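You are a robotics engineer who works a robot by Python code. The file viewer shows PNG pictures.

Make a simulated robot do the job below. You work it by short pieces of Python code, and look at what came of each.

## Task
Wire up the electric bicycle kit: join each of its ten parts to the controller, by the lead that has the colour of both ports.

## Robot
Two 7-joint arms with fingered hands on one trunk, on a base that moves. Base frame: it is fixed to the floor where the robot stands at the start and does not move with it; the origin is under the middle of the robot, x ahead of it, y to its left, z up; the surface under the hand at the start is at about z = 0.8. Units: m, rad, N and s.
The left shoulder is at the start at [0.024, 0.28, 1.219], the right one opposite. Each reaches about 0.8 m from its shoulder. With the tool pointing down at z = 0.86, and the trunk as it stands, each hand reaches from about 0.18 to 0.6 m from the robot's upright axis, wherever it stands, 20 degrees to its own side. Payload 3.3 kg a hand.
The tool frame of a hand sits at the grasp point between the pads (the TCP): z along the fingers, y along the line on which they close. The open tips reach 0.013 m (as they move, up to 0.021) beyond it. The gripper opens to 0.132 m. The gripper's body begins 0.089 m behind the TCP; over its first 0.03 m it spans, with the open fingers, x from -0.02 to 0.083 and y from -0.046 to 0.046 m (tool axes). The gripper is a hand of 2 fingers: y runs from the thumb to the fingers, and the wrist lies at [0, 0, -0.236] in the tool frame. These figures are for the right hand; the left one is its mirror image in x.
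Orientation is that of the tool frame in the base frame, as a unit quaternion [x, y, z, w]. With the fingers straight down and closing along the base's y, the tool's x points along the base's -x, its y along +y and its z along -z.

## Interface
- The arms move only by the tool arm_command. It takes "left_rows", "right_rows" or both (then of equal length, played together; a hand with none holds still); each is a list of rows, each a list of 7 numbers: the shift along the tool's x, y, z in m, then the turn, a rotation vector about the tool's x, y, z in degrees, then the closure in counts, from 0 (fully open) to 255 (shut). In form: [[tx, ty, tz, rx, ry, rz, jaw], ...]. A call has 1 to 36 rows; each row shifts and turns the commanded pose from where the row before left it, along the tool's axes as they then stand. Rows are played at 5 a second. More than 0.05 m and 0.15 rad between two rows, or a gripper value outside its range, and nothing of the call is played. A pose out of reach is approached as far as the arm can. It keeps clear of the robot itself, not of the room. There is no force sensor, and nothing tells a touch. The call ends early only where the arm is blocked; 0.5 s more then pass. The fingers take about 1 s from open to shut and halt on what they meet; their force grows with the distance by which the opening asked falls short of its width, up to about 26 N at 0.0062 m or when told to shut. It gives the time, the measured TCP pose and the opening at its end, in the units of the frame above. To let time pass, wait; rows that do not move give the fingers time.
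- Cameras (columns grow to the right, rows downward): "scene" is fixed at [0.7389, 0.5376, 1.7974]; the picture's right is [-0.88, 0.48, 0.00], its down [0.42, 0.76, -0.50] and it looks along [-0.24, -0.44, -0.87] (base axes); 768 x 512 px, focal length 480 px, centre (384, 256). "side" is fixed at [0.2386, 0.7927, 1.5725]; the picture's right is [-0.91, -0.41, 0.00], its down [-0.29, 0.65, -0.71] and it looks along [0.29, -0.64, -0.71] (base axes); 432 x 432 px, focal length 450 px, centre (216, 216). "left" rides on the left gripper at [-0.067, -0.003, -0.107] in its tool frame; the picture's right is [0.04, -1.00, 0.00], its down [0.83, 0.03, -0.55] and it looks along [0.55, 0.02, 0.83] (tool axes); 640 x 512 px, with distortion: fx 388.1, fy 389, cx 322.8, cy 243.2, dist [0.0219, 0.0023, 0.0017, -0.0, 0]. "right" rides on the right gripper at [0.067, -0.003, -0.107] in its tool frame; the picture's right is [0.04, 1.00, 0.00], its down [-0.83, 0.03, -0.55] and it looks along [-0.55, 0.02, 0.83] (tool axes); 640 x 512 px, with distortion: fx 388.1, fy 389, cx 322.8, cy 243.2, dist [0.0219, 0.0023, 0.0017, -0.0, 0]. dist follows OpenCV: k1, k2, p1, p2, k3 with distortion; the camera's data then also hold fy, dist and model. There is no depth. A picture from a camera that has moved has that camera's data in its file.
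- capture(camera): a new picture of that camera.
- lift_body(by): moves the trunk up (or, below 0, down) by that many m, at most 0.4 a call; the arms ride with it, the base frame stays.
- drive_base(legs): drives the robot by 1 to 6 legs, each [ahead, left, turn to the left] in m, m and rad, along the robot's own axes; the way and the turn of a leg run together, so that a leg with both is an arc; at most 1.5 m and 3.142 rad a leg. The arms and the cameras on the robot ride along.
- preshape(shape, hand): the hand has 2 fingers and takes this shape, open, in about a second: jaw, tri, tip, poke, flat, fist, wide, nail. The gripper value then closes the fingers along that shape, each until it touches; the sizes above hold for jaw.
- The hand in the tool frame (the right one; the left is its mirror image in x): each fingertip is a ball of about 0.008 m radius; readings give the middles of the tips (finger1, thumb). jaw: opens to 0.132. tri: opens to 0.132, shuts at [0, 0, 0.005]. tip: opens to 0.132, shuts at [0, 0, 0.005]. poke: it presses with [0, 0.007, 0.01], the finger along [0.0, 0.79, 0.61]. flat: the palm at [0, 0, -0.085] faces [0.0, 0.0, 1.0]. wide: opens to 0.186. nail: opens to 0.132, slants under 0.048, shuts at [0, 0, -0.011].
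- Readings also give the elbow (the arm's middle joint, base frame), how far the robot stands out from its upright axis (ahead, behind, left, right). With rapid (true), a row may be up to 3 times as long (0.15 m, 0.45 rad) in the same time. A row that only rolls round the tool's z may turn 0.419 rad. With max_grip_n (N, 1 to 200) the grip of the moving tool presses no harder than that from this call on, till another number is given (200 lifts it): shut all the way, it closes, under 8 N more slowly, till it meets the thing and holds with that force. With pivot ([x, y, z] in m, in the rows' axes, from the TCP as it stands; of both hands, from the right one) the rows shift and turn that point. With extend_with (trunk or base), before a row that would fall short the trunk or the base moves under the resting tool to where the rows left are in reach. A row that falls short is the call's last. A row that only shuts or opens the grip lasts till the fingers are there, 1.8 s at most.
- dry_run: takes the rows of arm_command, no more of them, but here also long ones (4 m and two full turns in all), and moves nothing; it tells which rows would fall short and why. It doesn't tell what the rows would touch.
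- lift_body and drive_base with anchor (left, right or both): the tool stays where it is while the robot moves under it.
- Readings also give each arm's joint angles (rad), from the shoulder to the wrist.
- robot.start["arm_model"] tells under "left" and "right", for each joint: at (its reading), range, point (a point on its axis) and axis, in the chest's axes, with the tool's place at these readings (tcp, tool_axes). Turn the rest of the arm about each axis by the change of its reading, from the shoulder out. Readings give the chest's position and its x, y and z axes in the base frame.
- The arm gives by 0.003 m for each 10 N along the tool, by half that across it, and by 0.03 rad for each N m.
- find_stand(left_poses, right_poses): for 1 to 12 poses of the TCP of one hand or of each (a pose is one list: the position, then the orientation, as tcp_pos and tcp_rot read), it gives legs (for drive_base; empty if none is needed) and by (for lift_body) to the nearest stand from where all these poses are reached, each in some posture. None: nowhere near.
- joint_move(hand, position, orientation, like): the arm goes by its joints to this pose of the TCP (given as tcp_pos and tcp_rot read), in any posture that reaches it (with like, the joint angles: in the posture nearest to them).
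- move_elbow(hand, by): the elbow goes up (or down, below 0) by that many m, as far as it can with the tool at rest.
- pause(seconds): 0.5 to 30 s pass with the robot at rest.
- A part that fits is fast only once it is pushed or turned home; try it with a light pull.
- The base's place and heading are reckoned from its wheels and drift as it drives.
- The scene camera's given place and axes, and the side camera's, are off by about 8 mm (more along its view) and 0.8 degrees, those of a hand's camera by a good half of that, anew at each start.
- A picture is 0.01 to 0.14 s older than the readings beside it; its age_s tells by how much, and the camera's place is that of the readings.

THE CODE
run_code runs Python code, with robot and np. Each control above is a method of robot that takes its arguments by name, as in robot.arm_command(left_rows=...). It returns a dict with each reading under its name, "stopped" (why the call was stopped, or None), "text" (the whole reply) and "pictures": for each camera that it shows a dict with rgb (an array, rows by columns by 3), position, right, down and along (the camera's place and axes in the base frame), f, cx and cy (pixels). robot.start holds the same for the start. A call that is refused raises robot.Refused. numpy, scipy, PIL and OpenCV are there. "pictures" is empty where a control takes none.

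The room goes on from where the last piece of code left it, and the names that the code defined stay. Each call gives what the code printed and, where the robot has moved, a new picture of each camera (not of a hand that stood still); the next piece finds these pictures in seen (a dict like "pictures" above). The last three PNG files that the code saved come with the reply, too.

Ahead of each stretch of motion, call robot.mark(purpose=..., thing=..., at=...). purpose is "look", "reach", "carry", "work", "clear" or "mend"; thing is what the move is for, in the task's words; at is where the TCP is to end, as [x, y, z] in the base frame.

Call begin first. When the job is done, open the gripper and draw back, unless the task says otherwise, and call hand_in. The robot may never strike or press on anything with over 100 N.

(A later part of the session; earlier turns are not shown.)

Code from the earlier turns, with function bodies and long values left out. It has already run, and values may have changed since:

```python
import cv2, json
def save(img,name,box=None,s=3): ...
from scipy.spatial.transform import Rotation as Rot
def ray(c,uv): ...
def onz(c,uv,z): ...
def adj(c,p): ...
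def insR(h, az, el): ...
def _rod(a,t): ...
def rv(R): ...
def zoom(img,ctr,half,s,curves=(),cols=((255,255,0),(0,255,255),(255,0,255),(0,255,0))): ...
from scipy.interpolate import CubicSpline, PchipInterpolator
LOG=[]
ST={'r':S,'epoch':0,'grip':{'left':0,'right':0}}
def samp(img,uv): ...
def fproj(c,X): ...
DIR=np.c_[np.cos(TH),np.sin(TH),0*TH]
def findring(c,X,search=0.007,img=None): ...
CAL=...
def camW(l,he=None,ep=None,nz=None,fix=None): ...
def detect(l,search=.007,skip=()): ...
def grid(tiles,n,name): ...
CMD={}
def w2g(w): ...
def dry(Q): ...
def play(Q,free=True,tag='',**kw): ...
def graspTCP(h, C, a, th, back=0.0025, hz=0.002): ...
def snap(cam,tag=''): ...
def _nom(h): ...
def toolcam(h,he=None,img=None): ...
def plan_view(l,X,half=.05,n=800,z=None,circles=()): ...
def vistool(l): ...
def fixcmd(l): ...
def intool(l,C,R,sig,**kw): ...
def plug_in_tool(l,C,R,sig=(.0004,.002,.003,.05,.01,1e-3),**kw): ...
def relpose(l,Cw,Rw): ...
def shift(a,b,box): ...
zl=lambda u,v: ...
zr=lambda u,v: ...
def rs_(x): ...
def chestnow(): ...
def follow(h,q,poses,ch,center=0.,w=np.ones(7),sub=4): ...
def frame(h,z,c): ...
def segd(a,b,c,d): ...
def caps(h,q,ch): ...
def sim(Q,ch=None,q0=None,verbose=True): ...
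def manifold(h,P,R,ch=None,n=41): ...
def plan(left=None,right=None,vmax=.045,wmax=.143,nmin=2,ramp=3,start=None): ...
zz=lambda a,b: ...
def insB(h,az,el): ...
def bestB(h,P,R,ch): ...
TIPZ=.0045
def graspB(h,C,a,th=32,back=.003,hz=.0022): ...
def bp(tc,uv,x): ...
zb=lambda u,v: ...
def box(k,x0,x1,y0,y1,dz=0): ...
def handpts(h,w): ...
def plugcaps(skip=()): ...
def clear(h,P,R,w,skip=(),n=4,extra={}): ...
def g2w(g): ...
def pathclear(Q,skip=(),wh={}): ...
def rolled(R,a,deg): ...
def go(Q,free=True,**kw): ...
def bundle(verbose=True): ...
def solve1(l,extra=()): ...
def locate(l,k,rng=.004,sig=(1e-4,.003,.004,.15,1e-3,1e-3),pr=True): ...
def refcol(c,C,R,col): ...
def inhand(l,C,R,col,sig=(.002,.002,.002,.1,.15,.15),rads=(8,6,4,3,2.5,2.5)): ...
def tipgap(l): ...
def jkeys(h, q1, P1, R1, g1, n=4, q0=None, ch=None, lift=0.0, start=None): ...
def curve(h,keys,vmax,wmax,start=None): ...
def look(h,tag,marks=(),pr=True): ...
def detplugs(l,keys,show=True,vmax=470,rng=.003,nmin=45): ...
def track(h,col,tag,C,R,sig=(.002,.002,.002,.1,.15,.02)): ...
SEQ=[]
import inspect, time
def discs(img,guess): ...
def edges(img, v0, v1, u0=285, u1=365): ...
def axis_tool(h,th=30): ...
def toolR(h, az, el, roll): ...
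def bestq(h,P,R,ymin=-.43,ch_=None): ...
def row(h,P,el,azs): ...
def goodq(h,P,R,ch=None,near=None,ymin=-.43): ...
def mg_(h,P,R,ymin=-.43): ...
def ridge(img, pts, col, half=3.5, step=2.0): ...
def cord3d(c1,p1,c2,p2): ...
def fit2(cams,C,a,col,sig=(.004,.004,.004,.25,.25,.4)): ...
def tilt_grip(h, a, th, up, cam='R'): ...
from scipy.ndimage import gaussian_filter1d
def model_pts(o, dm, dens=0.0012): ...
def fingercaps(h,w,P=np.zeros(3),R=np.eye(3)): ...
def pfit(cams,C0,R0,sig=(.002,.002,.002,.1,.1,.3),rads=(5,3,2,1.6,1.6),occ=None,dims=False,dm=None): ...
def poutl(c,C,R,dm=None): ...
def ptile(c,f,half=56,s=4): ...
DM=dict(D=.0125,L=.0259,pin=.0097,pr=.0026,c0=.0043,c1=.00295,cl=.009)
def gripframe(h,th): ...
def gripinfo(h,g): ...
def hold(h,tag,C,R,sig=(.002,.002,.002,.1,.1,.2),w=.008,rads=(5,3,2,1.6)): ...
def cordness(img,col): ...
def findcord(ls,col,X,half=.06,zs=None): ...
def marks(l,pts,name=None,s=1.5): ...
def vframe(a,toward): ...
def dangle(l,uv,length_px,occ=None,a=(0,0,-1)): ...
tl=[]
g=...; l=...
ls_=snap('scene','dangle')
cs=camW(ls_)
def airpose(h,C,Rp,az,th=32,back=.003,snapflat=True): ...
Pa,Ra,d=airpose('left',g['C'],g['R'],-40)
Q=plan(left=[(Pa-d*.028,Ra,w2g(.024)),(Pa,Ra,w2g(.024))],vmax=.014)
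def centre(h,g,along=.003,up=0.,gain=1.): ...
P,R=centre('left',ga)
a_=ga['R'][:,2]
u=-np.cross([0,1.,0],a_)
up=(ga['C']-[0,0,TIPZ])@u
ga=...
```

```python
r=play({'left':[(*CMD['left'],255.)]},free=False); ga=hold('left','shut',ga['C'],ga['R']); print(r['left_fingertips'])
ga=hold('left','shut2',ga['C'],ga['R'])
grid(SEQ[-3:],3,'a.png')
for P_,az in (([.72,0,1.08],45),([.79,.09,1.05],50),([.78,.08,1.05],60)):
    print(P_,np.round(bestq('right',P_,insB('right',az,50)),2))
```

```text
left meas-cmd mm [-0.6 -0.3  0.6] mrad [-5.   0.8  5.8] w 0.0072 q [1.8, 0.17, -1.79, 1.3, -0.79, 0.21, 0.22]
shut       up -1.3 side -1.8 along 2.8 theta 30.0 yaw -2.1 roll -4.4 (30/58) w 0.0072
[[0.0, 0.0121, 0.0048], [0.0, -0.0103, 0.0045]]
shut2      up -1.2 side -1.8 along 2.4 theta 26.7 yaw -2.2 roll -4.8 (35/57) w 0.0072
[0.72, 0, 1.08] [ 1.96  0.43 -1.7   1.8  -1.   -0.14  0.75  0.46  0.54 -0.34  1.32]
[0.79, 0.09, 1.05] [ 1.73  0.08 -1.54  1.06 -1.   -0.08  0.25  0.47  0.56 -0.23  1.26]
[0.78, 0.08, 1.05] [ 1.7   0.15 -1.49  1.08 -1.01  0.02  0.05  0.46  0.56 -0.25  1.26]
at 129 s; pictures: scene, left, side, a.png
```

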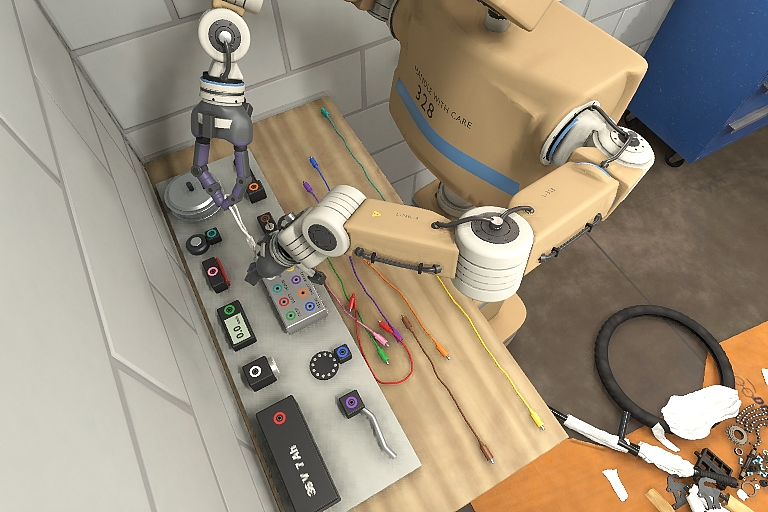

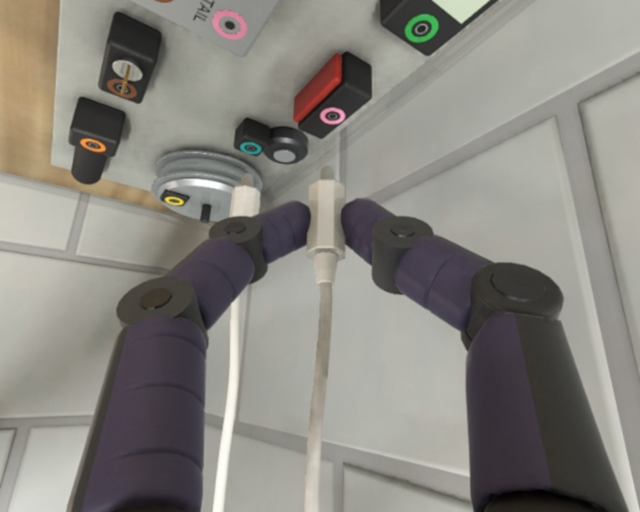

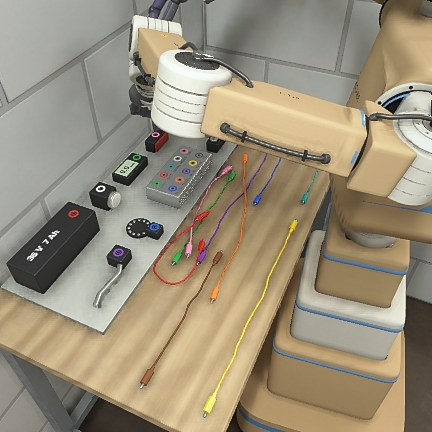

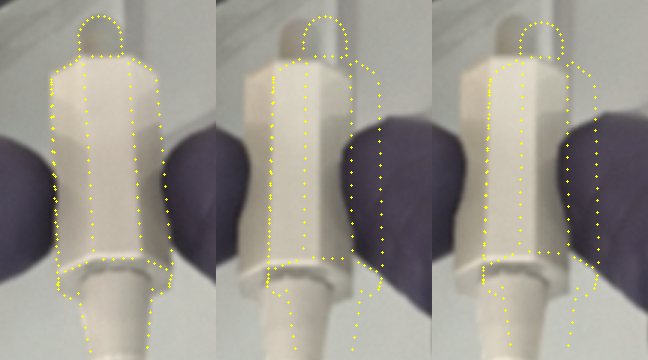

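```python
def hold(h,tag,C,R,sig=(.002,.002,.002,.08,.06,.15),w=.008,rads=(5,3,2,1.6),wide=False,l=None):
    q=l or snap(h,tag); tc=toolcam(h,img=q['c']['rgb']); occ=fingercaps(h,w); g=pfit([tc],C,R,sig,rads=rads,occ=occ)
    if wide or g['good']<60:
        for dy in(-.003,-.0015,.0015,.003):
            for dz in ((0,) if not wide else (-.002,0,.002)):
                k=pfit([tc],C+[0,dy,0]+R[:,2]*dz,R,sig,rads=(4,2,1.6),occ=occ)
                if k['good']>g['good']: g=k
    g['tc']=tc; g['l']=q; print(tag.ljust(10),gripinfo(h,g),'w',ST['r'][h+'_width']); SEQ.append(ptile(tc,g,(36,60),3)); return g
Rn=gripframe('left',31); ga=hold('left','refit',np.array([0,.001,TIPZ])+Rn[:,2]*.003-Rn[:,0]*.001,Rn,l=LOG[-1],wide=True)
def portpose(h,g,W,az,gap):
    # tool pose that stands the held plug upright with its pin tip 'gap' above the port's face
    a=g['R'][:,2]; R0=insB(h,az,90-np.degrees(np.arccos(a[2]))) if a[0]*(1 if h=='right' else -1)>0 else insR(h,az,90-np.degrees(np.arccos(a[2])))
    v=R0@a; ax=np.cross(v,[0,0,-1.]); R=_rod(ax/(np.linalg.norm(ax)+1e-12),np.arcsin(min(np.linalg.norm(ax),1)))@R0
    tip=g['C']+a*(DM['L']/2+DM['pin']); return np.array(W)+[0,0,gap]-R@tip,R
Ph,Rh=portpose('left',ga,CAL['W']['p_white'],-30,.008)
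KL=[(np.array([.775,.115,1.04]),insB('left',-45,59),255),(np.array([.812,.172,1.03]),insB('left',-35,59),255),(Ph+[0,0,.05],Rh,255),(Ph,Rh,255)]
KR=[(np.array([.735,.0,1.12]),insB('right',47,53),255),(np.array([.73,-.015,1.065]),insB('right',50,50),255),(np.array([.755,.04,1.05]),insB('right',50,50),255),(np.array([.772,.07,1.045]),insB('right',50,50),255)]
def plan2(KL,KR,vmax=.025,wmax=.143,ramp=2):
    # both hands pass their keys at the same moments
    K={'left':KL,'right':KR}; n=len(KL); Ps={h:np.array([CMD[h][0]]+[k[0] for k in K[h]]) for h in K}; Rs={h:[CMD[h][1]]+[k[1] for k in K[h]] for h in K}
    ef=[max(max(np.linalg.norm(Ps[h][i+1]-Ps[h][i])/vmax,np.linalg.norm(rv(Rs[h][i].T@Rs[h][i+1]))/wmax) for h in K)+.3 for i in range(n)]; t=np.r_[0,np.cumsum(ef)]; t/=t[-1]; F={}
    for h in K:
        G=[ST['grip'][h]]
        for k in K[h]: G.append(G[-1] if k[2] is None else k[2])
        qs=[Rot.from_matrix(x).as_quat() for x in Rs[h]]
        for i in range(1,len(qs)): qs[i]=qs[i]*np.sign(qs[i]@qs[i-1])
        F[h]=(lambda fp,fq,fg:(lambda s:(fp(s),Rot.from_quat(fq(s)).as_matrix(),round(float(np.clip(fg(s),0,255)),3))))(PchipInterpolator(t,Ps[h]),PchipInterpolator(t,np.array(qs)),PchipInterpolator(t,G))
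    s=np.linspace(0,1,161); ef=np.zeros(160)
    for h in K:
        v=[F[h](x) for x in s]; ef=np.maximum(ef,[max(np.linalg.norm(b[0]-a[0])/vmax,np.linalg.norm(rv(a[1].T@b[1]))/wmax) for a,b in zip(v,v[1:])])
    cum=np.r_[0,np.cumsum(ef+1e-9)]; n=max(2,int(np.ceil(cum[-1])))
    while True:
        i=np.arange(n); v=np.minimum(1,np.minimum(i+1,n-i)/(ramp+.5))
        if v.sum()>=cum[-1]: break
        n+=1
    ss=np.interp(np.cumsum(v)/v.sum(),cum/cum[-1],s); return {h:[F[h](min(x,1)) for x in ss] for h in K}
Q=plan2(KL,KR,.022); sim(Q); pathclear(Q,skip=('white_L','white_R'))
print([round(float(np.linalg.norm(a[0]+[0,0,.016]-b[0])),3) for a,b in zip(Q['left'],Q['right'])])
robot.mark(purpose='carry',thing='white lead',at=Ph.tolist())
r=play(Q); SEQ.clear(); ga=hold('left','over port',ga['C'],ga['R']); l=ga['l']; print(detect(l),solve1(l)); save(l['c']['rgb'],'a.png',(220,80,440,290),4)
```

```text
refit      up 0.2 side 1.3 along 1.4 theta 27.2 yaw -2.2 roll 0.1 (92/108) w 0.0072
left rows 15 err 0.0000 margin 0.24 (row 14 q3) end [1.54, -0.13, -2.33, 0.35, -0.6, 0.62, 0.35] elbow y 0.26..0.33 zmin 1.19
right rows 15 err 0.0000 margin 0.22 (row 0 q5) end [1.76, 0.18, -1.62, 1.29, -0.95, -0.1, 0.39] elbow y -0.36..-0.26 zmin 1.27
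arm gap min 0.051 at row 1, end 0.082
left least clearance ((20.6, 'head', 'tnail'), 14) end (20.6, 'head', 'tnail')
right least clearance ((87.9, 'wall', 'tmid'), 14) end (87.9, 'wall', 'tmid')
[0.142, 0.131, 0.125, 0.129, 0.144, 0.164, 0.186, 0.206, 0.199, 0.19, 0.183, 0.179, 0.177, 0.179, 0.181]
left meas-cmd mm [ 2.3 -0.3  1.8] mrad [-2.  -2.3  2.4] w 0.0078 q [1.55, -0.14, -2.22, 0.34, -0.7, 0.58, 0.25]
right meas-cmd mm [-0.4  1.9 -4. ] mrad [-5.8  0.9  5. ] w 0.0 q [1.79, 0.18, -1.66, 1.31, -0.94, -0.08, 0.42]
over port  up -1.0 side 0.8 along 1.4 theta 29.4 yaw -1.3 roll 12.8 (30/60) w 0.0078
{'p_green': (array([ 98.73664143, 216.98008766]), 119), 'p_white': (array([324.76855856, 142.53902716]), 130)} 0.03
at 133 s; pictures: scene, right, left, side, a.png
```

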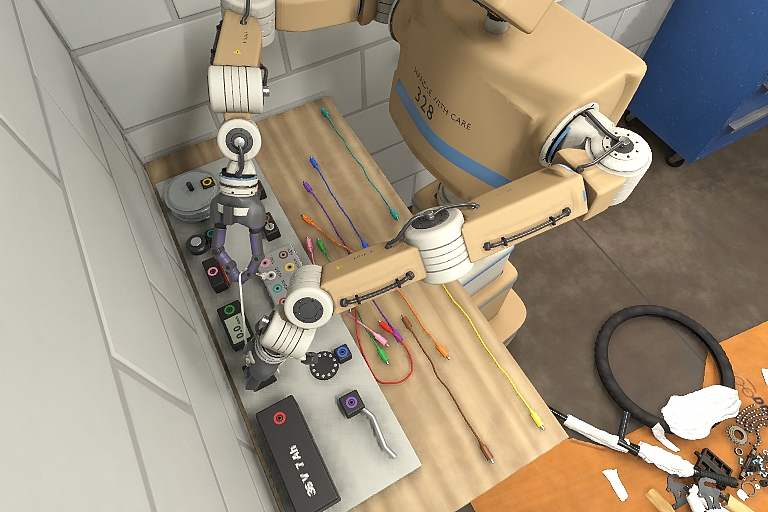

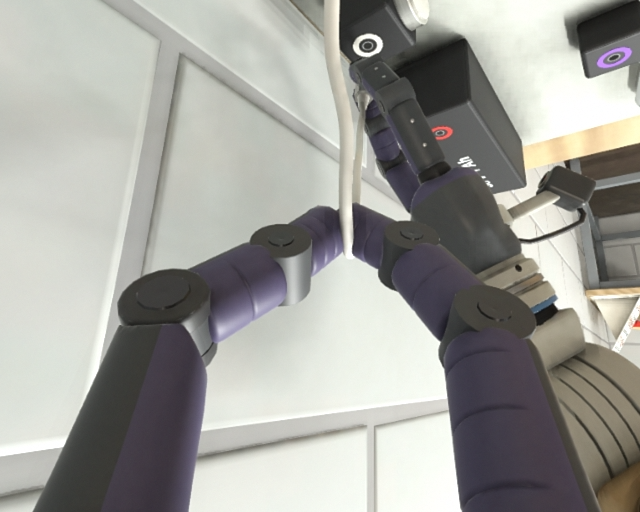

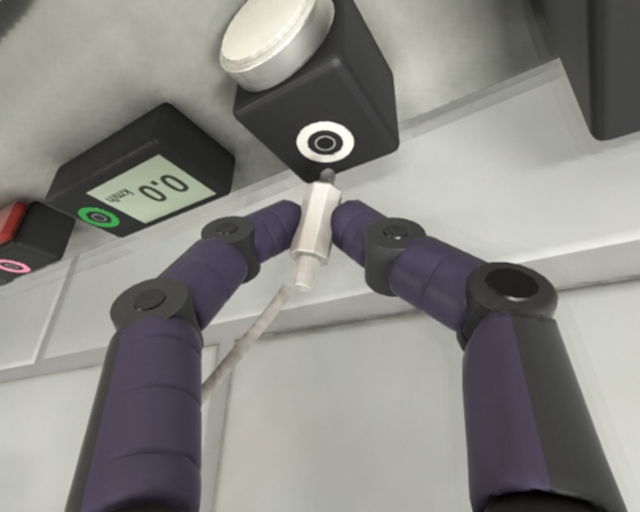

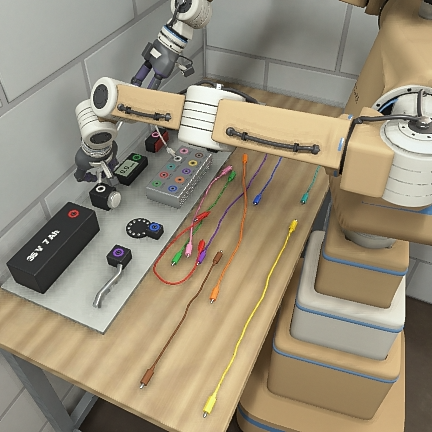

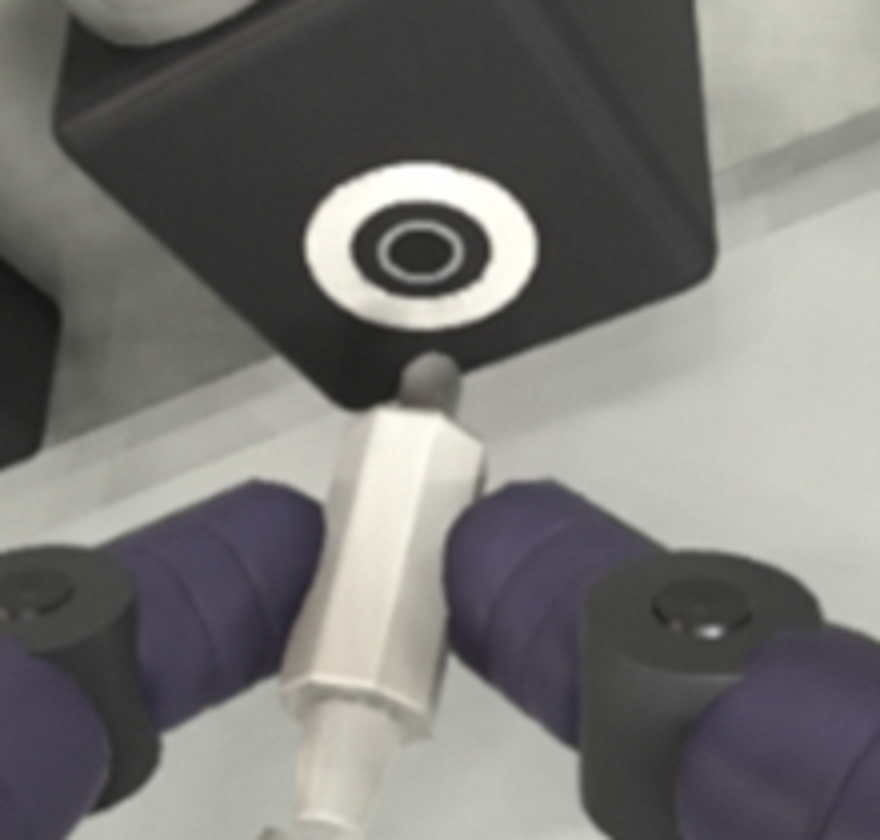

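```python
def holdsearch(h,l,th=30,w=.008):
    tc=toolcam(h,img=l['c']['rgb']); occ=fingercaps(h,w); best=None
    for yaw in(-14,-7,0,7,14):
        for ro in(0,22):
            R=gripframe(h,th); R=R@_rod(np.array([1.,0,0]),np.radians(yaw))@_rod(np.array([0,0,1.]),np.radians(ro))
            for dy in(-.002,0,.002):
                g=pfit([tc],np.array([0,dy,TIPZ])+R[:,2]*.002,R,(.003,.002,.003,.1,.15,.2),rads=(6,3,1.6),occ=occ)
                if best is None or g['good']>best['good']: best=g
    best['tc']=tc; best['l']=l; print(gripinfo(h,best)); return best
ga=holdsearch('left',l); grid([ptile(ga['tc'],ga,(50,70),5),zoom(seen['side']['rgb'],(172,150),(25,35),10),zoom(seen['scene']['rgb'],(245,310),(50,70),5)],3,'a.png')
cs_=adj(dict(seen['side']),CAL['fix']['side'])
for z in(.88,.9,.92,.94): print(z,np.round(onz(cs_,(171,153),z),3))
```

```text
up -0.3 side -0.6 along 1.7 theta 22.9 yaw -12.0 roll 1.4 (33/52)
0.88 [0.72  0.011 0.88 ]
0.9 [0.706 0.033 0.9  ]
0.92 [0.692 0.056 0.92 ]
0.94 [0.678 0.079 0.94 ]
at 133 s; pictures: a.png
```

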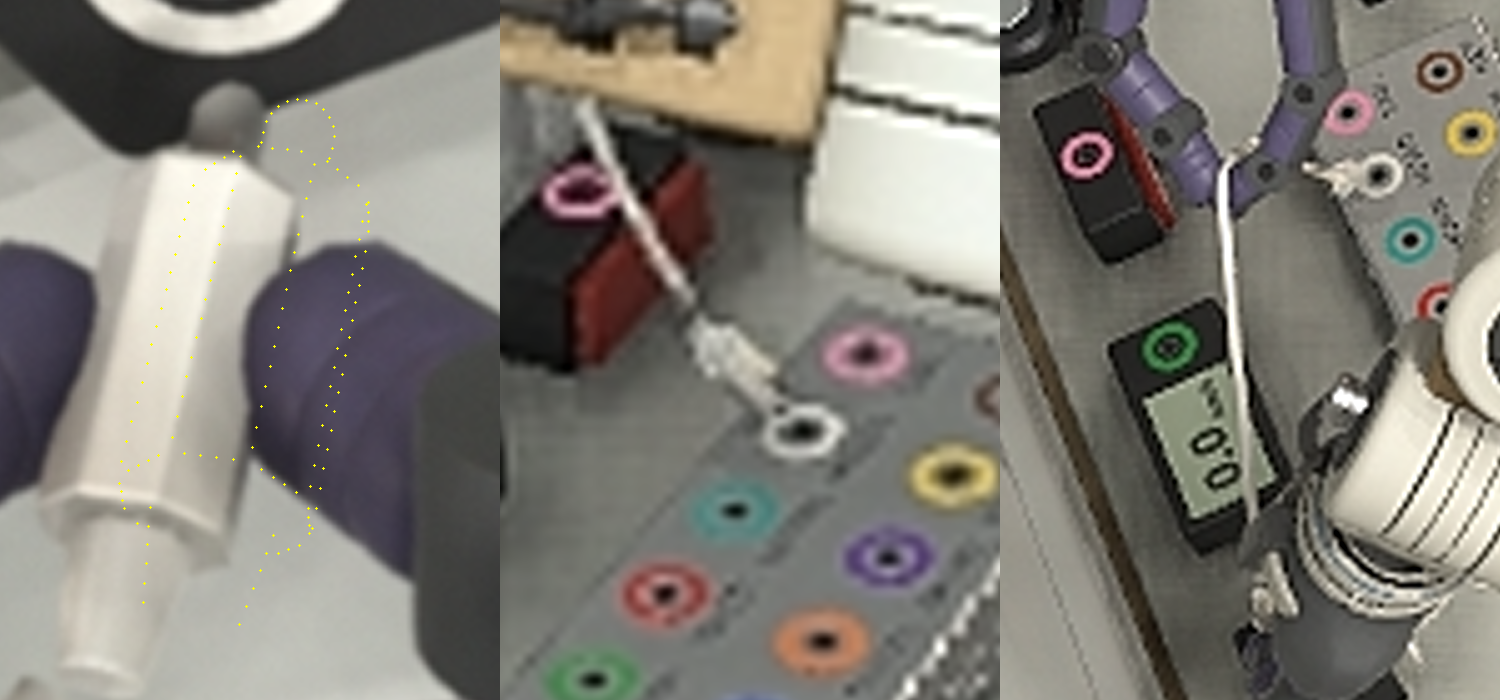

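```python
Q=plan(right=[(np.array([.79,.10,1.028]),insB('right',50,48),255)],vmax=.02); sim(Q)
r=play(Q); l=look('left','slack')
def holdsearch(h,l,th=30,w=.008,yaws=(-12,-6,0,6,12)):
    tc=toolcam(h,img=l['c']['rgb']); occ=fingercaps(h,w); best=None
    for yaw in yaws:
        R=gripframe(h,th); R=R@_rod(np.array([1.,0,0]),np.radians(yaw))
        for dy in(-.004,-.002,0,.002,.004):
            g=pfit([tc],np.array([0,dy,TIPZ])+R[:,2]*.002,R,(.003,.002,.003,.1,.15,.3),rads=(6,3,1.6),occ=occ)
            if best is None or g['good']>best['good']: best=g
    g=best
    for ro in(0,12,24,36):
        k=pfit([tc],g['C'],g['R']@_rod(np.array([0,0,1.]),np.radians(ro)),(.003,.002,.003,.1,.15,.15),rads=(4,3,2,1.6),occ=occ)
        if k['good']>=best['good']: best=k
    best['tc']=tc; best['l']=l; print(gripinfo(h,best)); return best
ga=holdsearch('left',l); grid([ptile(ga['tc'],ga,(70,100),4)],1,'a.png')
```

```text
right rows 5 err 0.0000 margin 0.48 (row 4 q2) end [1.72, 0.08, -1.66, 1.12, -0.86, -0.08, 0.32] elbow y -0.26..-0.23 zmin 1.26
arm gap min 0.047 at row 4, end 0.047
right meas-cmd mm [-0.1 -0.8  2.2] mrad [ 0.5 -1.1  3.6] w 0.0 q [1.74, 0.09, -1.68, 1.16, -0.85, -0.08, 0.35]
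left marks ['p_green', 'p_white'] [] err 0.04 nz [ 0.5 -0.6  1.3 -0.5 -0.6 -0.5]
up -2.1 side -4.9 along 1.7 theta 43.1 yaw 4.9 roll 0.6 (43/62)
at 138 s; pictures: scene, right, side, a.png
```

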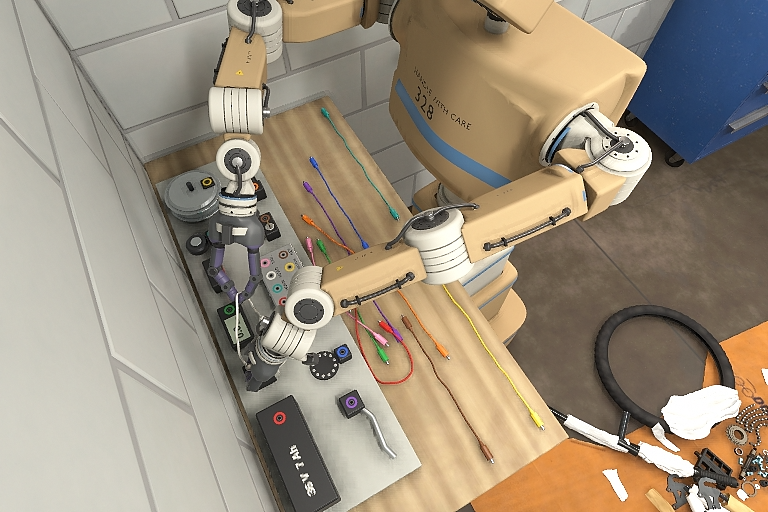

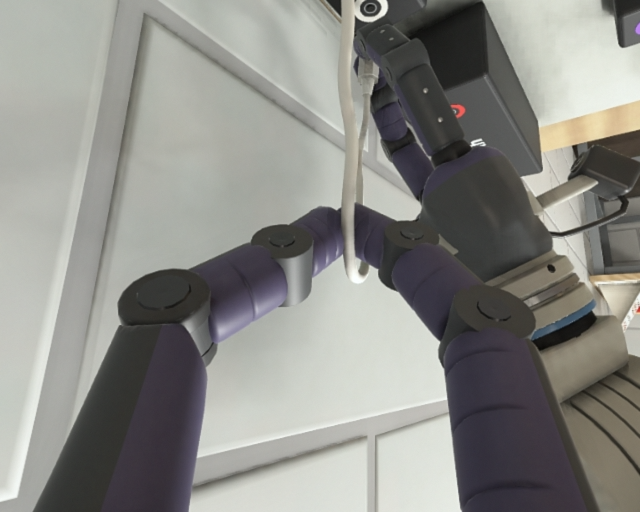

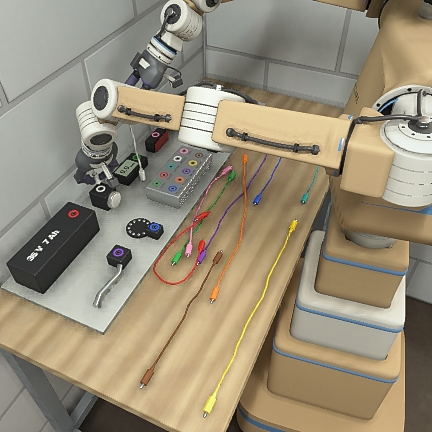

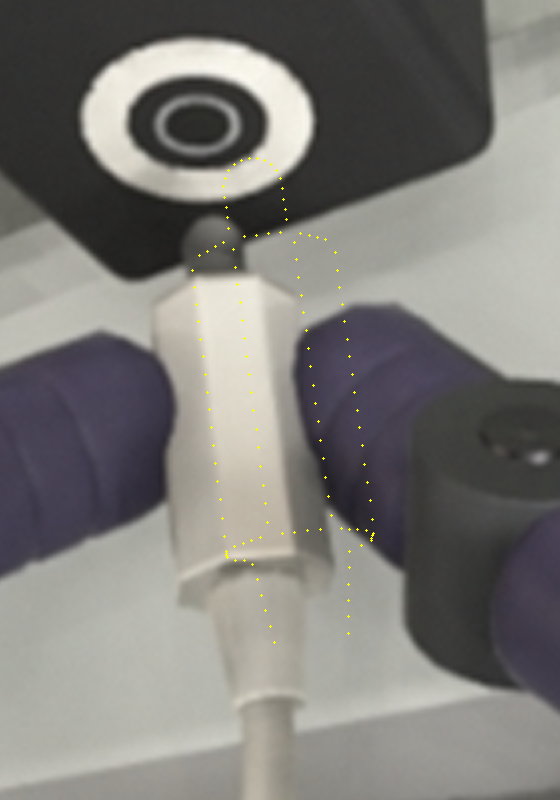

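```python
def holdsearch(h,l,th=30,w=.008,yaws=(-8,0,8),alongs=(-.005,-.002,.002,.005)):
    tc=toolcam(h,img=l['c']['rgb']); occ=fingercaps(h,w); best=None
    for yaw in yaws:
        R=gripframe(h,th); R=R@_rod(np.array([1.,0,0]),np.radians(yaw))
        for dy in(-.003,0,.003):
            for al in alongs:
                g=pfit([tc],np.array([0,dy,TIPZ])+R[:,2]*al,R,(.003,.002,.003,.1,.15,.3),rads=(7,3,1.6),occ=occ)
                if best is None or g['good']>best['good']: best=g
    g=best
    for ro in(0,12,24,36):
        k=pfit([tc],g['C'],g['R']@_rod(np.array([0,0,1.]),np.radians(ro)),(.003,.002,.003,.1,.15,.15),rads=(4,3,2,1.6),occ=occ)
        if k['good']>=best['good']: best=k
    best['tc']=tc; best['l']=l; print(gripinfo(h,best)); return best
t0=time.time(); ga=holdsearch('left',l); print(time.time()-t0); grid([ptile(ga['tc'],ga,(70,100),4)],1,'a.png')
fr=findring(camW(l),CAL['W']['p_white'],.003); print(fr)
def gapvec(l,g,key):
    P,R=vistool(l); a=R@g['R'][:,2]; tip=P+R@(g['C']+g['R'][:,2]*(DM['L']/2+DM['pin'])); print('tip-port mm',np.round((tip-CAL['W'][key])*1e3,1),'axis',np.round(a,3)); return tip,a
gapvec(l,ga,'p_white')
```

```text
up 0.4 side -1.0 along -2.8 theta 31.5 yaw 4.6 roll -4.7 (76/120)
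0.8096723556518555
{'X': array([0.82298882, 0.17699423, 0.85789134]), 'uv': array([323.14890011, 151.04275262]), 'n': 127, 'scale': np.float64(0.975633469230217), 'bleed': np.float64(0.00019079214442527787), 'rms': 6.304782651245605e-05, 'col': array([230.81451, 227.31369, 216.02097], dtype=float32)}
tip-port mm [ 0.6  1.2 11.5] axis [-0.12  -0.067 -0.991]
at 138 s; pictures: a.png
```

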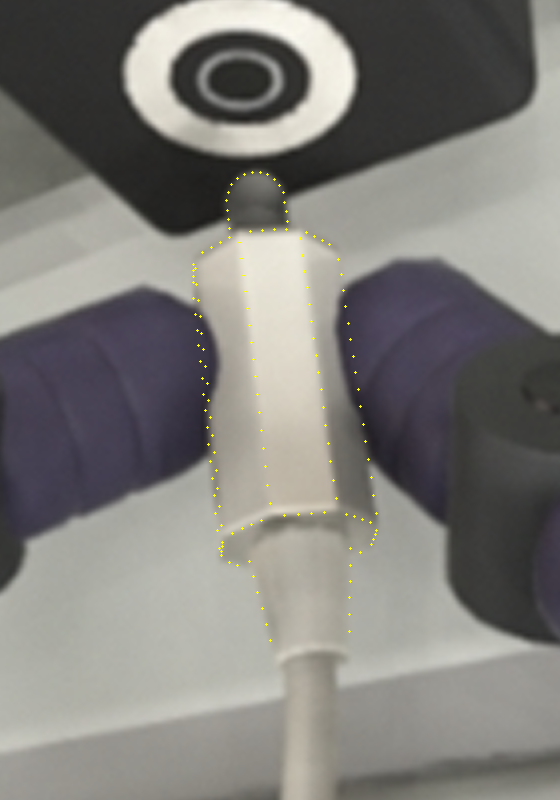

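```python
fixcmd(l); Ph,Rh=portpose('left',ga,CAL['W']['p_white'],-30,.003)
Q=plan(left=[(Ph,Rh,255)],vmax=.006,wmax=.06); print(clear('left',Ph-[0,0,.0127],Rh,.008,n=3)); sim(Q)
robot.mark(purpose='work',thing='white lead into the headlight port',at=(Ph-[0,0,.0127]).tolist())
r=play(Q,free=False); l=look('left','at hole'); ga=hold('left','at hole',ga['C'],ga['R'],l=l); gapvec(l,ga,'p_white')
c=camW(l); W=CAL['W']['p_white']
grid([zoom(c['rgb'],(325,200),(70,80),6,[poutl(ga['tc'],ga['C'],ga['R']),fproj(c,W+.003*DIR[::3])])],1,'a.png')
```

```text
left vis-cmd mm [ 1.7  0.6 -1.1] mrad [-1.3 -2.1  2. ]
[(-1.8, 'head', 'fnail'), (42.8, 'batt', 'tmid'), (46.9, 'plate', 'fnail')]
left rows 5 err 0.0000 margin 0.27 (row 0 q2) end [1.58, 0.02, -2.11, 0.76, -0.63, 0.18, 0.28] elbow y 0.26..0.30 zmin 1.19
arm gap min 0.050 at row 4, end 0.050
left meas-cmd mm [-1.6 -0.1 -0.2] mrad [-2.   6.1 -1.8] w 0.0087 q [1.55, 0.07, -1.93, 0.79, -0.74, 0.07, 0.16]
left marks ['p_green'] [] err 0.01 nz [-0.5 -0.4  0.3 -0.4  0.1 -0.6]
at hole    up 1.4 side -0.6 along -3.1 theta 30.9 yaw 4.1 roll -4.2 (79/114) w 0.0087
tip-port mm [-3.6 -0.3  3.5] axis [ 0.01   0.001 -1.   ]
at 140 s; pictures: scene, left, side, a.png
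```

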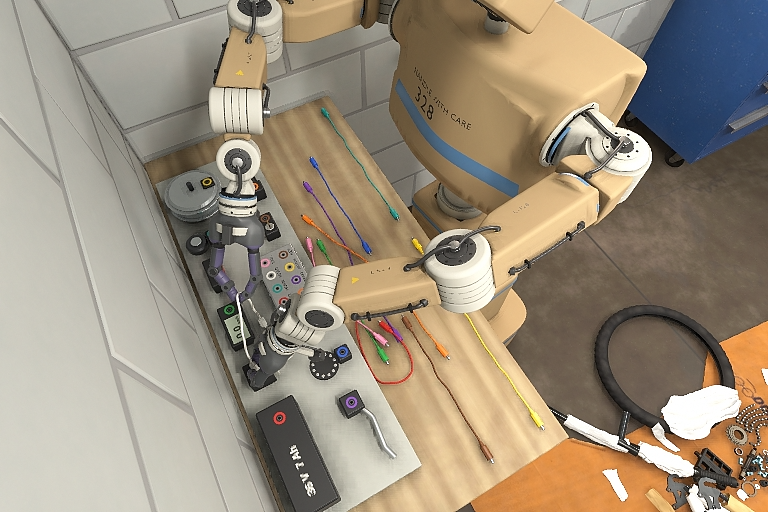

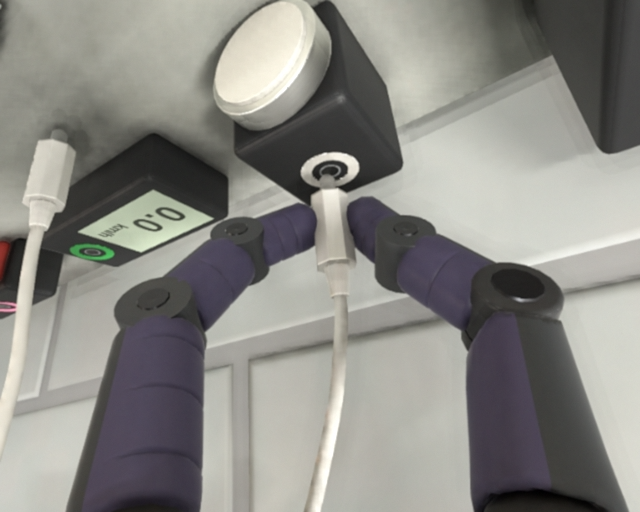

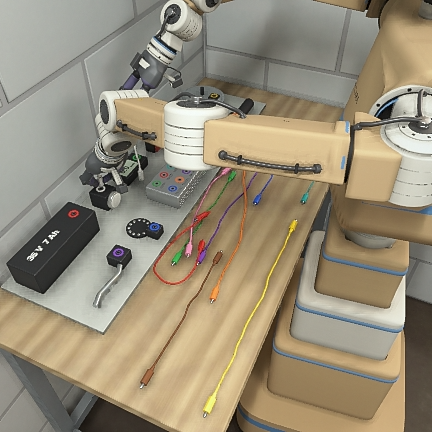

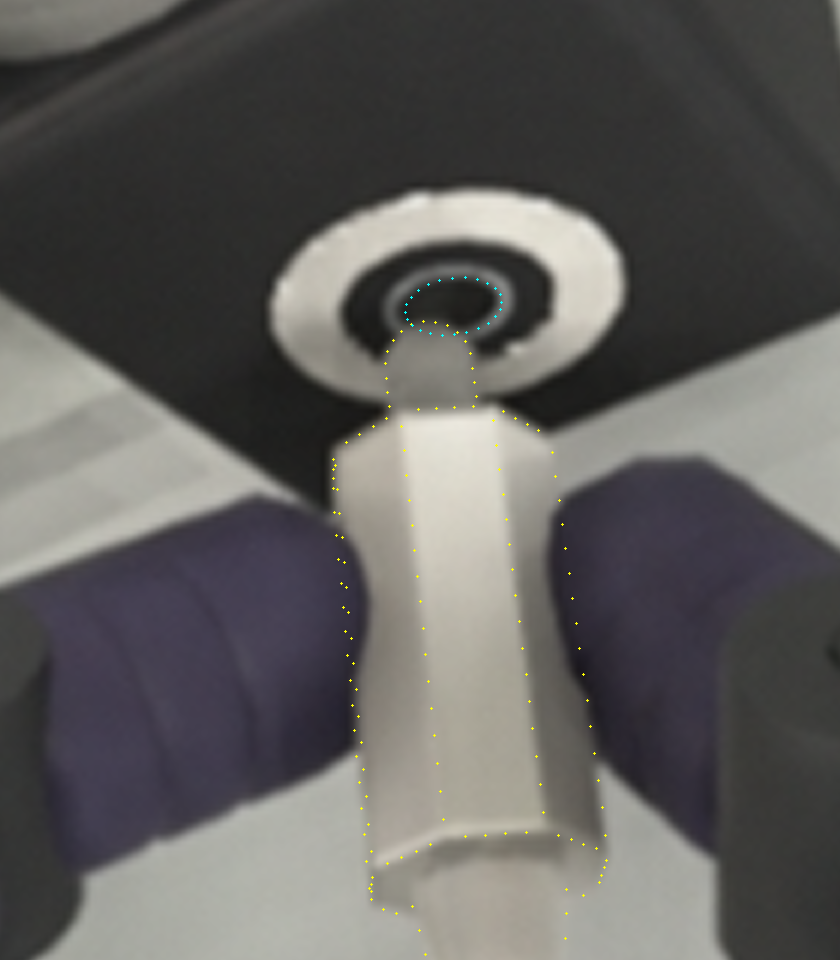

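```python
RR=[.01075,.00685]
def ringfit(c,W,sig=(.004,.004,.003),rads=(6,3,2,1.5),fitscale=False,excl=None):
    im=c['rgb'].astype(np.float32); x=np.zeros(5); sg=np.r_[sig,.0003,.05 if fitscale else 1e-6]; t_=np.linspace(0,2*np.pi,72,endpoint=False); D_=np.c_[np.cos(t_),np.sin(t_),0*t_]
    def pts(x):
        v=x*sg; return np.vstack([W+v[:3]+D_*(RR[0]*(1+v[4])+v[3]),W+v[:3]+D_*(RR[1]*(1+v[4])-v[3])])
    sgn=np.r_[np.ones(72),-np.ones(72)]
    for rad in rads:
        X=pts(x); p=fproj(c,X); T=np.tile(np.c_[-D_[:,1],D_[:,0],0*t_],(2,1)); t=fproj(c,X+T*1e-4)-p; t/=np.linalg.norm(t,axis=1)[:,None]; n=np.c_[-t[:,1],t[:,0]]
        out=fproj(c,X+np.tile(D_,(2,1))*1e-4*sgn[:,None])-p; n*=np.sign((n*out).sum(1))[:,None]
        mid_=samp(im,fproj(c,W+(x*sg)[:3]+D_*np.mean(RR))); col=mid_[np.argmin(np.median(np.linalg.norm(mid_[:,None]-mid_[None],axis=2),axis=1))]
        s=np.arange(-rad-1,rad+1.01,.25); pr=samp(im,p[:,None]+s[None,:,None]*n[:,None]); dv=gaussian_filter1d(pr,1.6,axis=1,order=1,mode='nearest')*4; g=np.linalg.norm(dv,axis=2)
        dist=np.linalg.norm(pr-col,axis=2); rising=np.gradient(gaussian_filter1d(dist,2,axis=1),axis=1)>0
        pk=np.zeros_like(g,bool); pk[:,1:-1]=(g[:,1:-1]>g[:,:-2])&(g[:,1:-1]>=g[:,2:]); scv=np.where(pk&rising&(np.abs(s)<=rad),np.minimum(g,50)*np.exp(-.5*(s/(.9*rad))**2),0); j=np.clip(scv.argmax(1),1,len(s)-2); i=np.arange(len(j))
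        g0,g1,g2=g[i,j-1],g[i,j],g[i,j+1]; off=s[j]+.25*np.clip(.5*(g0-g2)/(g0-2*g1+g2-1e-9),-1,1); ok=(scv.max(1)>0)&(g1>7)&(dist[i,np.maximum(j-6,0)]<55)&(p>4).all(1)&(p[:,0]<635)&(p[:,1]<507)
        if excl is not None: hh=cv2.convexHull(excl.astype(np.float32)); ok&=np.array([cv2.pointPolygonTest(hh,(float(a),float(b)),True)<-2 for a,b in p])
        J=np.array([((fproj(c,pts(x+np.eye(5)[k]*1e-3))-p)*n).sum(1)/1e-3 for k in range(5)]).T; A,B=J[ok],off[ok]; dx=np.zeros(5)
        for it in range(8):
            e=B-A@dx; w=1/(1+(e/(max(rad/6,.2)*(3 if it<2 else 1)))**2)/.4**2; H=(A.T*w)@A+np.eye(5); dx=np.linalg.solve(H,A.T@(w*B)-x)
        x=x+dx
    e=B-A@dx; return dict(X=W+(x*sg)[:3],bleed=(x*sg)[3],scale=1+(x*sg)[4],good=int((np.abs(e)<.3).sum()),pts=fproj(c,pts(x)))
for L_ in [x for x in LOG if x['cam'] in('left','right') and len(x.get('rings',{}))>=7][-4:]:
    c=camW(L_); o=[(k,ringfit(c,CAL['W'][k],(.001,.001,1e-5),(2,1.5),True)) for k in L_['rings']]; print(L_['tag'],[(k,round(v['scale'],3)) for k,v in o if v['good']>110])
for L_ in [x for x in LOG if x['tag'] in('over port','slack','at hole') and x['cam']=='left']:
    c=camW(L_); v=ringfit(c,W); print(L_['tag'],np.round((v['X']-W)*1e3,2),v['good'],round(v['bleed']*1e3,2))
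```

```text
cord [('c_blue', np.float64(0.997)), ('c_teal', np.float64(0.993)), ('c_red', np.float64(0.997)), ('c_green', np.float64(0.995)), ('p_green', np.float64(0.99)), ('p_white', np.float64(0.99))]
dangle [('c_brown', np.float64(0.991)), ('c_yellow', np.float64(0.995)), ('c_pink', np.float64(0.987)), ('c_white', np.float64(0.993)), ('c_teal', np.float64(0.988)), ('c_red', np.float64(0.991)), ('p_teal', np.float64(0.983)), ('p_pink', np.float64(0.988)), ('p_green', np.float64(0.995)), ('p_white', np.float64(0.995))]
dangle [('c_brown', np.float64(0.992)), ('c_yellow', np.float64(0.995)), ('c_pink', np.float64(0.991)), ('c_white', np.float64(0.992)), ('c_teal', np.float64(0.989)), ('c_red', np.float64(0.991)), ('p_teal', np.float64(0.982)), ('p_pink', np.float64(0.988)), ('p_green', np.float64(0.994)), ('p_white', np.float64(0.995))]
dangle [('c_brown', np.float64(0.991)), ('c_yellow', np.float64(0.995)), ('c_pink', np.float64(0.99)), ('c_white', np.float64(0.993)), ('c_teal', np.float64(0.988)), ('c_red', np.float64(0.991)), ('p_teal', np.float64(0.981)), ('p_pink', np.float64(0.989)), ('p_green', np.float64(0.993)), ('p_white', np.float64(0.995))]
over port [ 0.29 -0.18 -0.35] 118 0.23
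slack [ 0.36 -0.24 -0.43] 114 0.23
at hole [-0.25 -0.24 -0.14] 76 0.26
at 140 s; pictures: none, as the robot has not moved
```

```python
RR=[.01075*.994,.00685*.994]
def aim(h,l,g,key,pr=True):
    c=camW(l); P,R=vistool(l); ex=np.vstack([fproj(g['tc'],g['C']+model_pts(g['R'].T@(g['tc']['position']-g['C']),DM)[0]@g['R'].T)])
    v=ringfit(c,CAL['W'][key],excl=ex); X=v['X'] if v['good']>35 else CAL['W'][key]; a=R@g['R'][:,2]; tip=P+R@(g['C']+g['R'][:,2]*(DM['L']/2+DM['pin']))
    if pr: print('tip-port mm',np.round((tip-X)*1e3,1),'tilt deg',np.round(np.degrees(a[:2]),1),'ring',v['good'],np.round((v['X']-CAL['W'][key])*1e3,1))
    g['tile']=zoom(c['rgb'],(325,200),(60,75),4,[poutl(g['tc'],g['C'],g['R']),v['pts'][::2]]); return tip-X,a
e,a=aim('left',l,ga,'p_white')
P,R=CMD['left']; P1=P+[.0023,.0005,-.002]; P2=P1+[0,0,-.004]
r=play({'left':[(P1,R,255.),(P2,R,255.)]},free=False)
l=look('left','entering'); ga=hold('left','entering',ga['C'],ga['R'],l=l); e,a=aim('left',l,ga,'p_white'); grid([ga['tile']],1,'a.png')
```

```text
tip-port mm [-2.8 -0.4  3.2] tilt deg [0.6 0.1] ring 75 [-0.9  0.1  0.3]
left meas-cmd mm [-2.6 -0.1  1.9] mrad [-0.2  3.1 -3.6] w 0.0086 q [1.54, 0.06, -1.94, 0.76, -0.73, 0.08, 0.15]
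left marks ['p_green'] [] err 0.09 nz [ 0.7 -0.1  1.1 -1.  -0.8  0.6]
entering   up 0.8 side -0.2 along -2.8 theta 27.5 yaw 2.4 roll -3.2 (80/118) w 0.0086
tip-port mm [-0.2 -0.1 -1.3] tilt deg [ 4.3 -0.2] ring 52 [-0.3  0.6 -0. ]
at 141 s; pictures: scene, left, side, a.png
```

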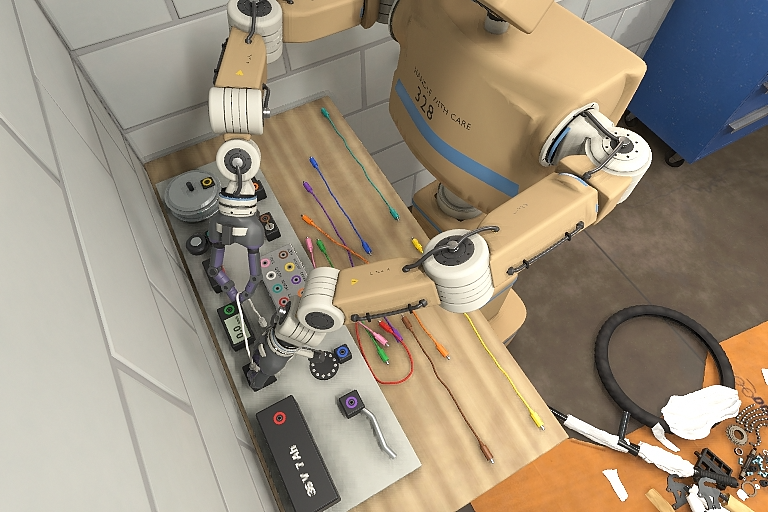

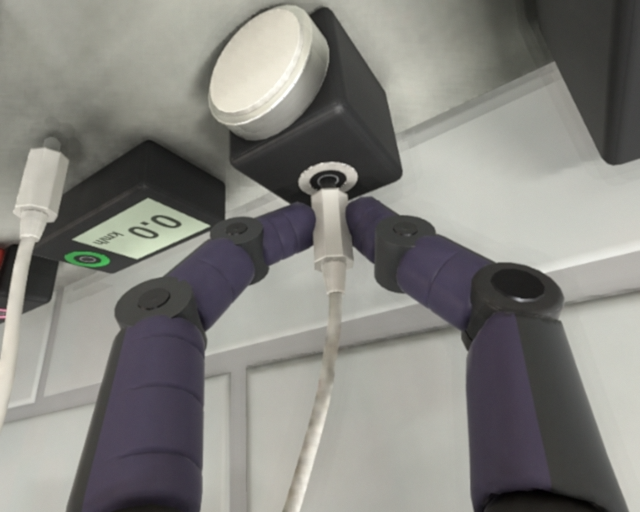

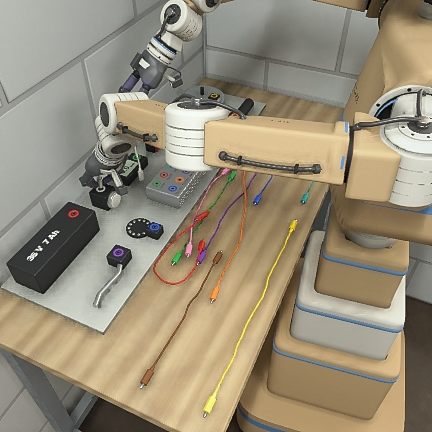

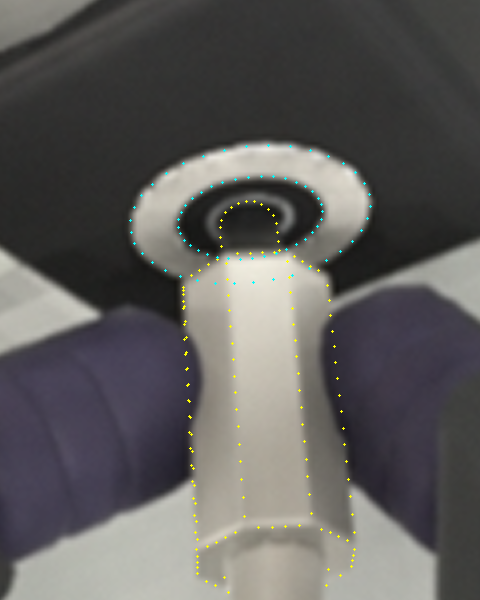

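```python
P,R=CMD['left']
r=play({'left':[(P+[.0012,0,-.003],R,255.),(P+[.0015,0,-.0065],R,255.),(P+[.0015,0,-.0095],R,255.)]},free=False)
l=look('left','home'); ga=hold('left','home',ga['C'],ga['R'],l=l); e,a=aim('left',l,ga,'p_white'); print(r['left_fingertips']); grid([ga['tile'],zoom(l['c']['rgb'],(325,200),(60,75),4)],2,'a.png')
```

```text
left meas-cmd mm [-1.7 -1.5  5.5] mrad [-4.4  2.3 -4.6] w 0.009 q [1.52, 0.03, -1.95, 0.7, -0.71, 0.11, 0.13]
left marks ['p_green'] [] err 0.1 nz [-0.2 -0.7  1.4 -1.5 -0.5 -0.5]
home       up 1.2 side 0.8 along -3.7 theta 29.5 yaw -0.3 roll -1.3 (72/109) w 0.009
tip-port mm [ 0.8 -0.4 -4.7] tilt deg [4.2 2.9] ring 53 [ 0.3 -0.5 -0.6]
[[0.0007, 0.0116, 0.0045], [0.0007, -0.0103, 0.0042]]
at 142 s; pictures: scene, left, side, a.png
```

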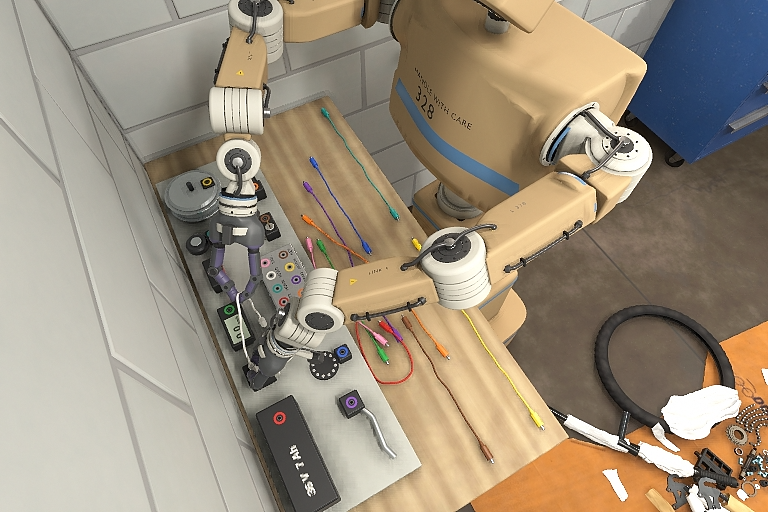

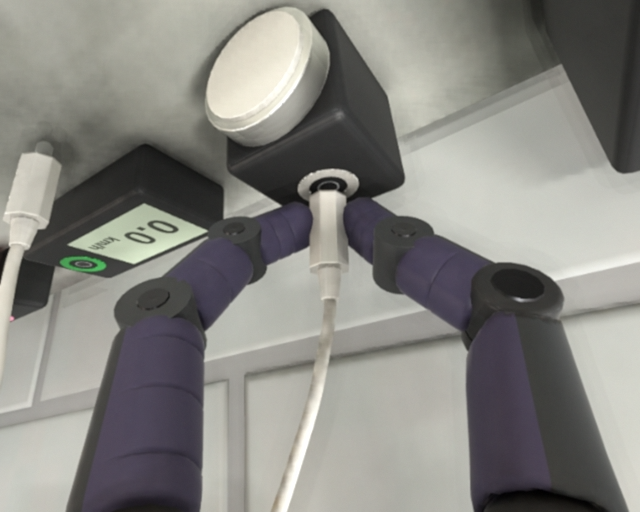

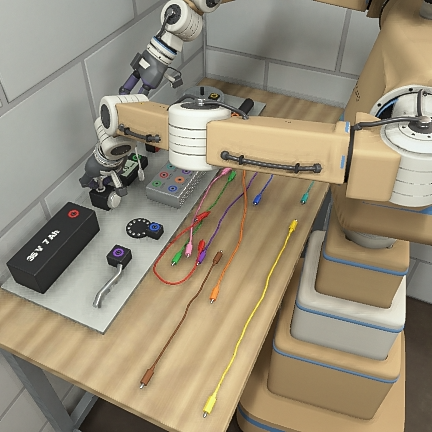

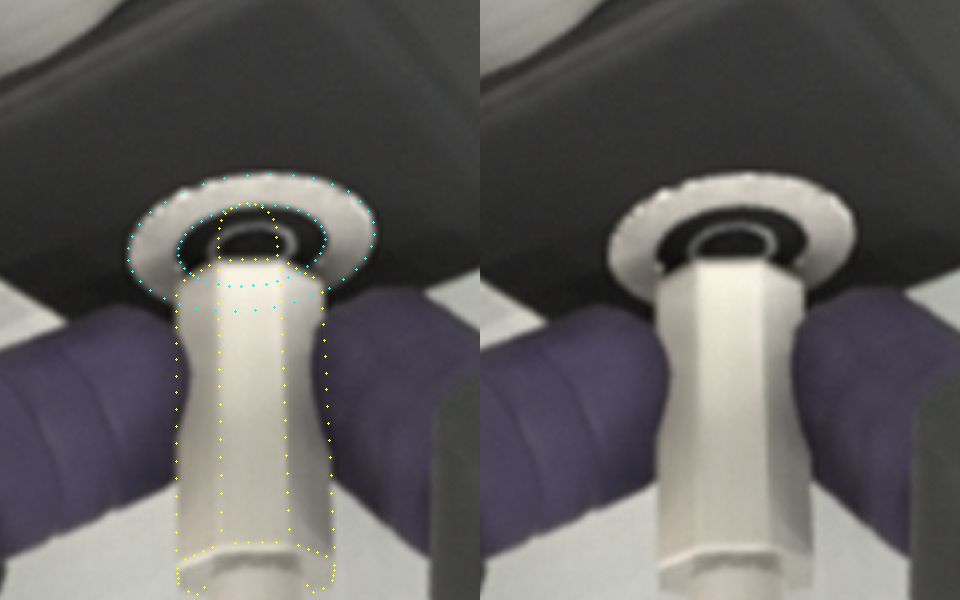

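```python
P,R=CMD['left']
r=play({'left':[(P+[.001,.001,-.003],R,255.),(P+[.0012,.0012,-.006],R,255.)]},free=False)
l=look('left','home2'); ga=hold('left','home2',ga['C'],ga['R'],l=l); e,a=aim('left',l,ga,'p_white'); print(r['left_fingertips']); grid([ga['tile'],zoom(l['c']['rgb'],(325,200),(60,75),4)],2,'a.png')
```

```text
left meas-cmd mm [-3.  -2.6  8.5] mrad [-6.8  0.4 -5.6] w 0.0093 q [1.5, 0.02, -1.96, 0.66, -0.7, 0.13, 0.12]
left marks ['p_green'] [] err 0.05 nz [-0.3 -0.4  0.7 -0.8 -0.2 -0.4]
home2      up 1.3 side 0.8 along -3.9 theta 31.6 yaw 0.5 roll -0.8 (72/108) w 0.0093
tip-port mm [ 0.6  0.6 -8.8] tilt deg [1.8 3.2] ring 21 [ 0.6  0.2 -0.8]
[[-0.0004, 0.0118, 0.0024], [0.0007, -0.0103, 0.0042]]
at 143 s; pictures: scene, left, side, a.png
```

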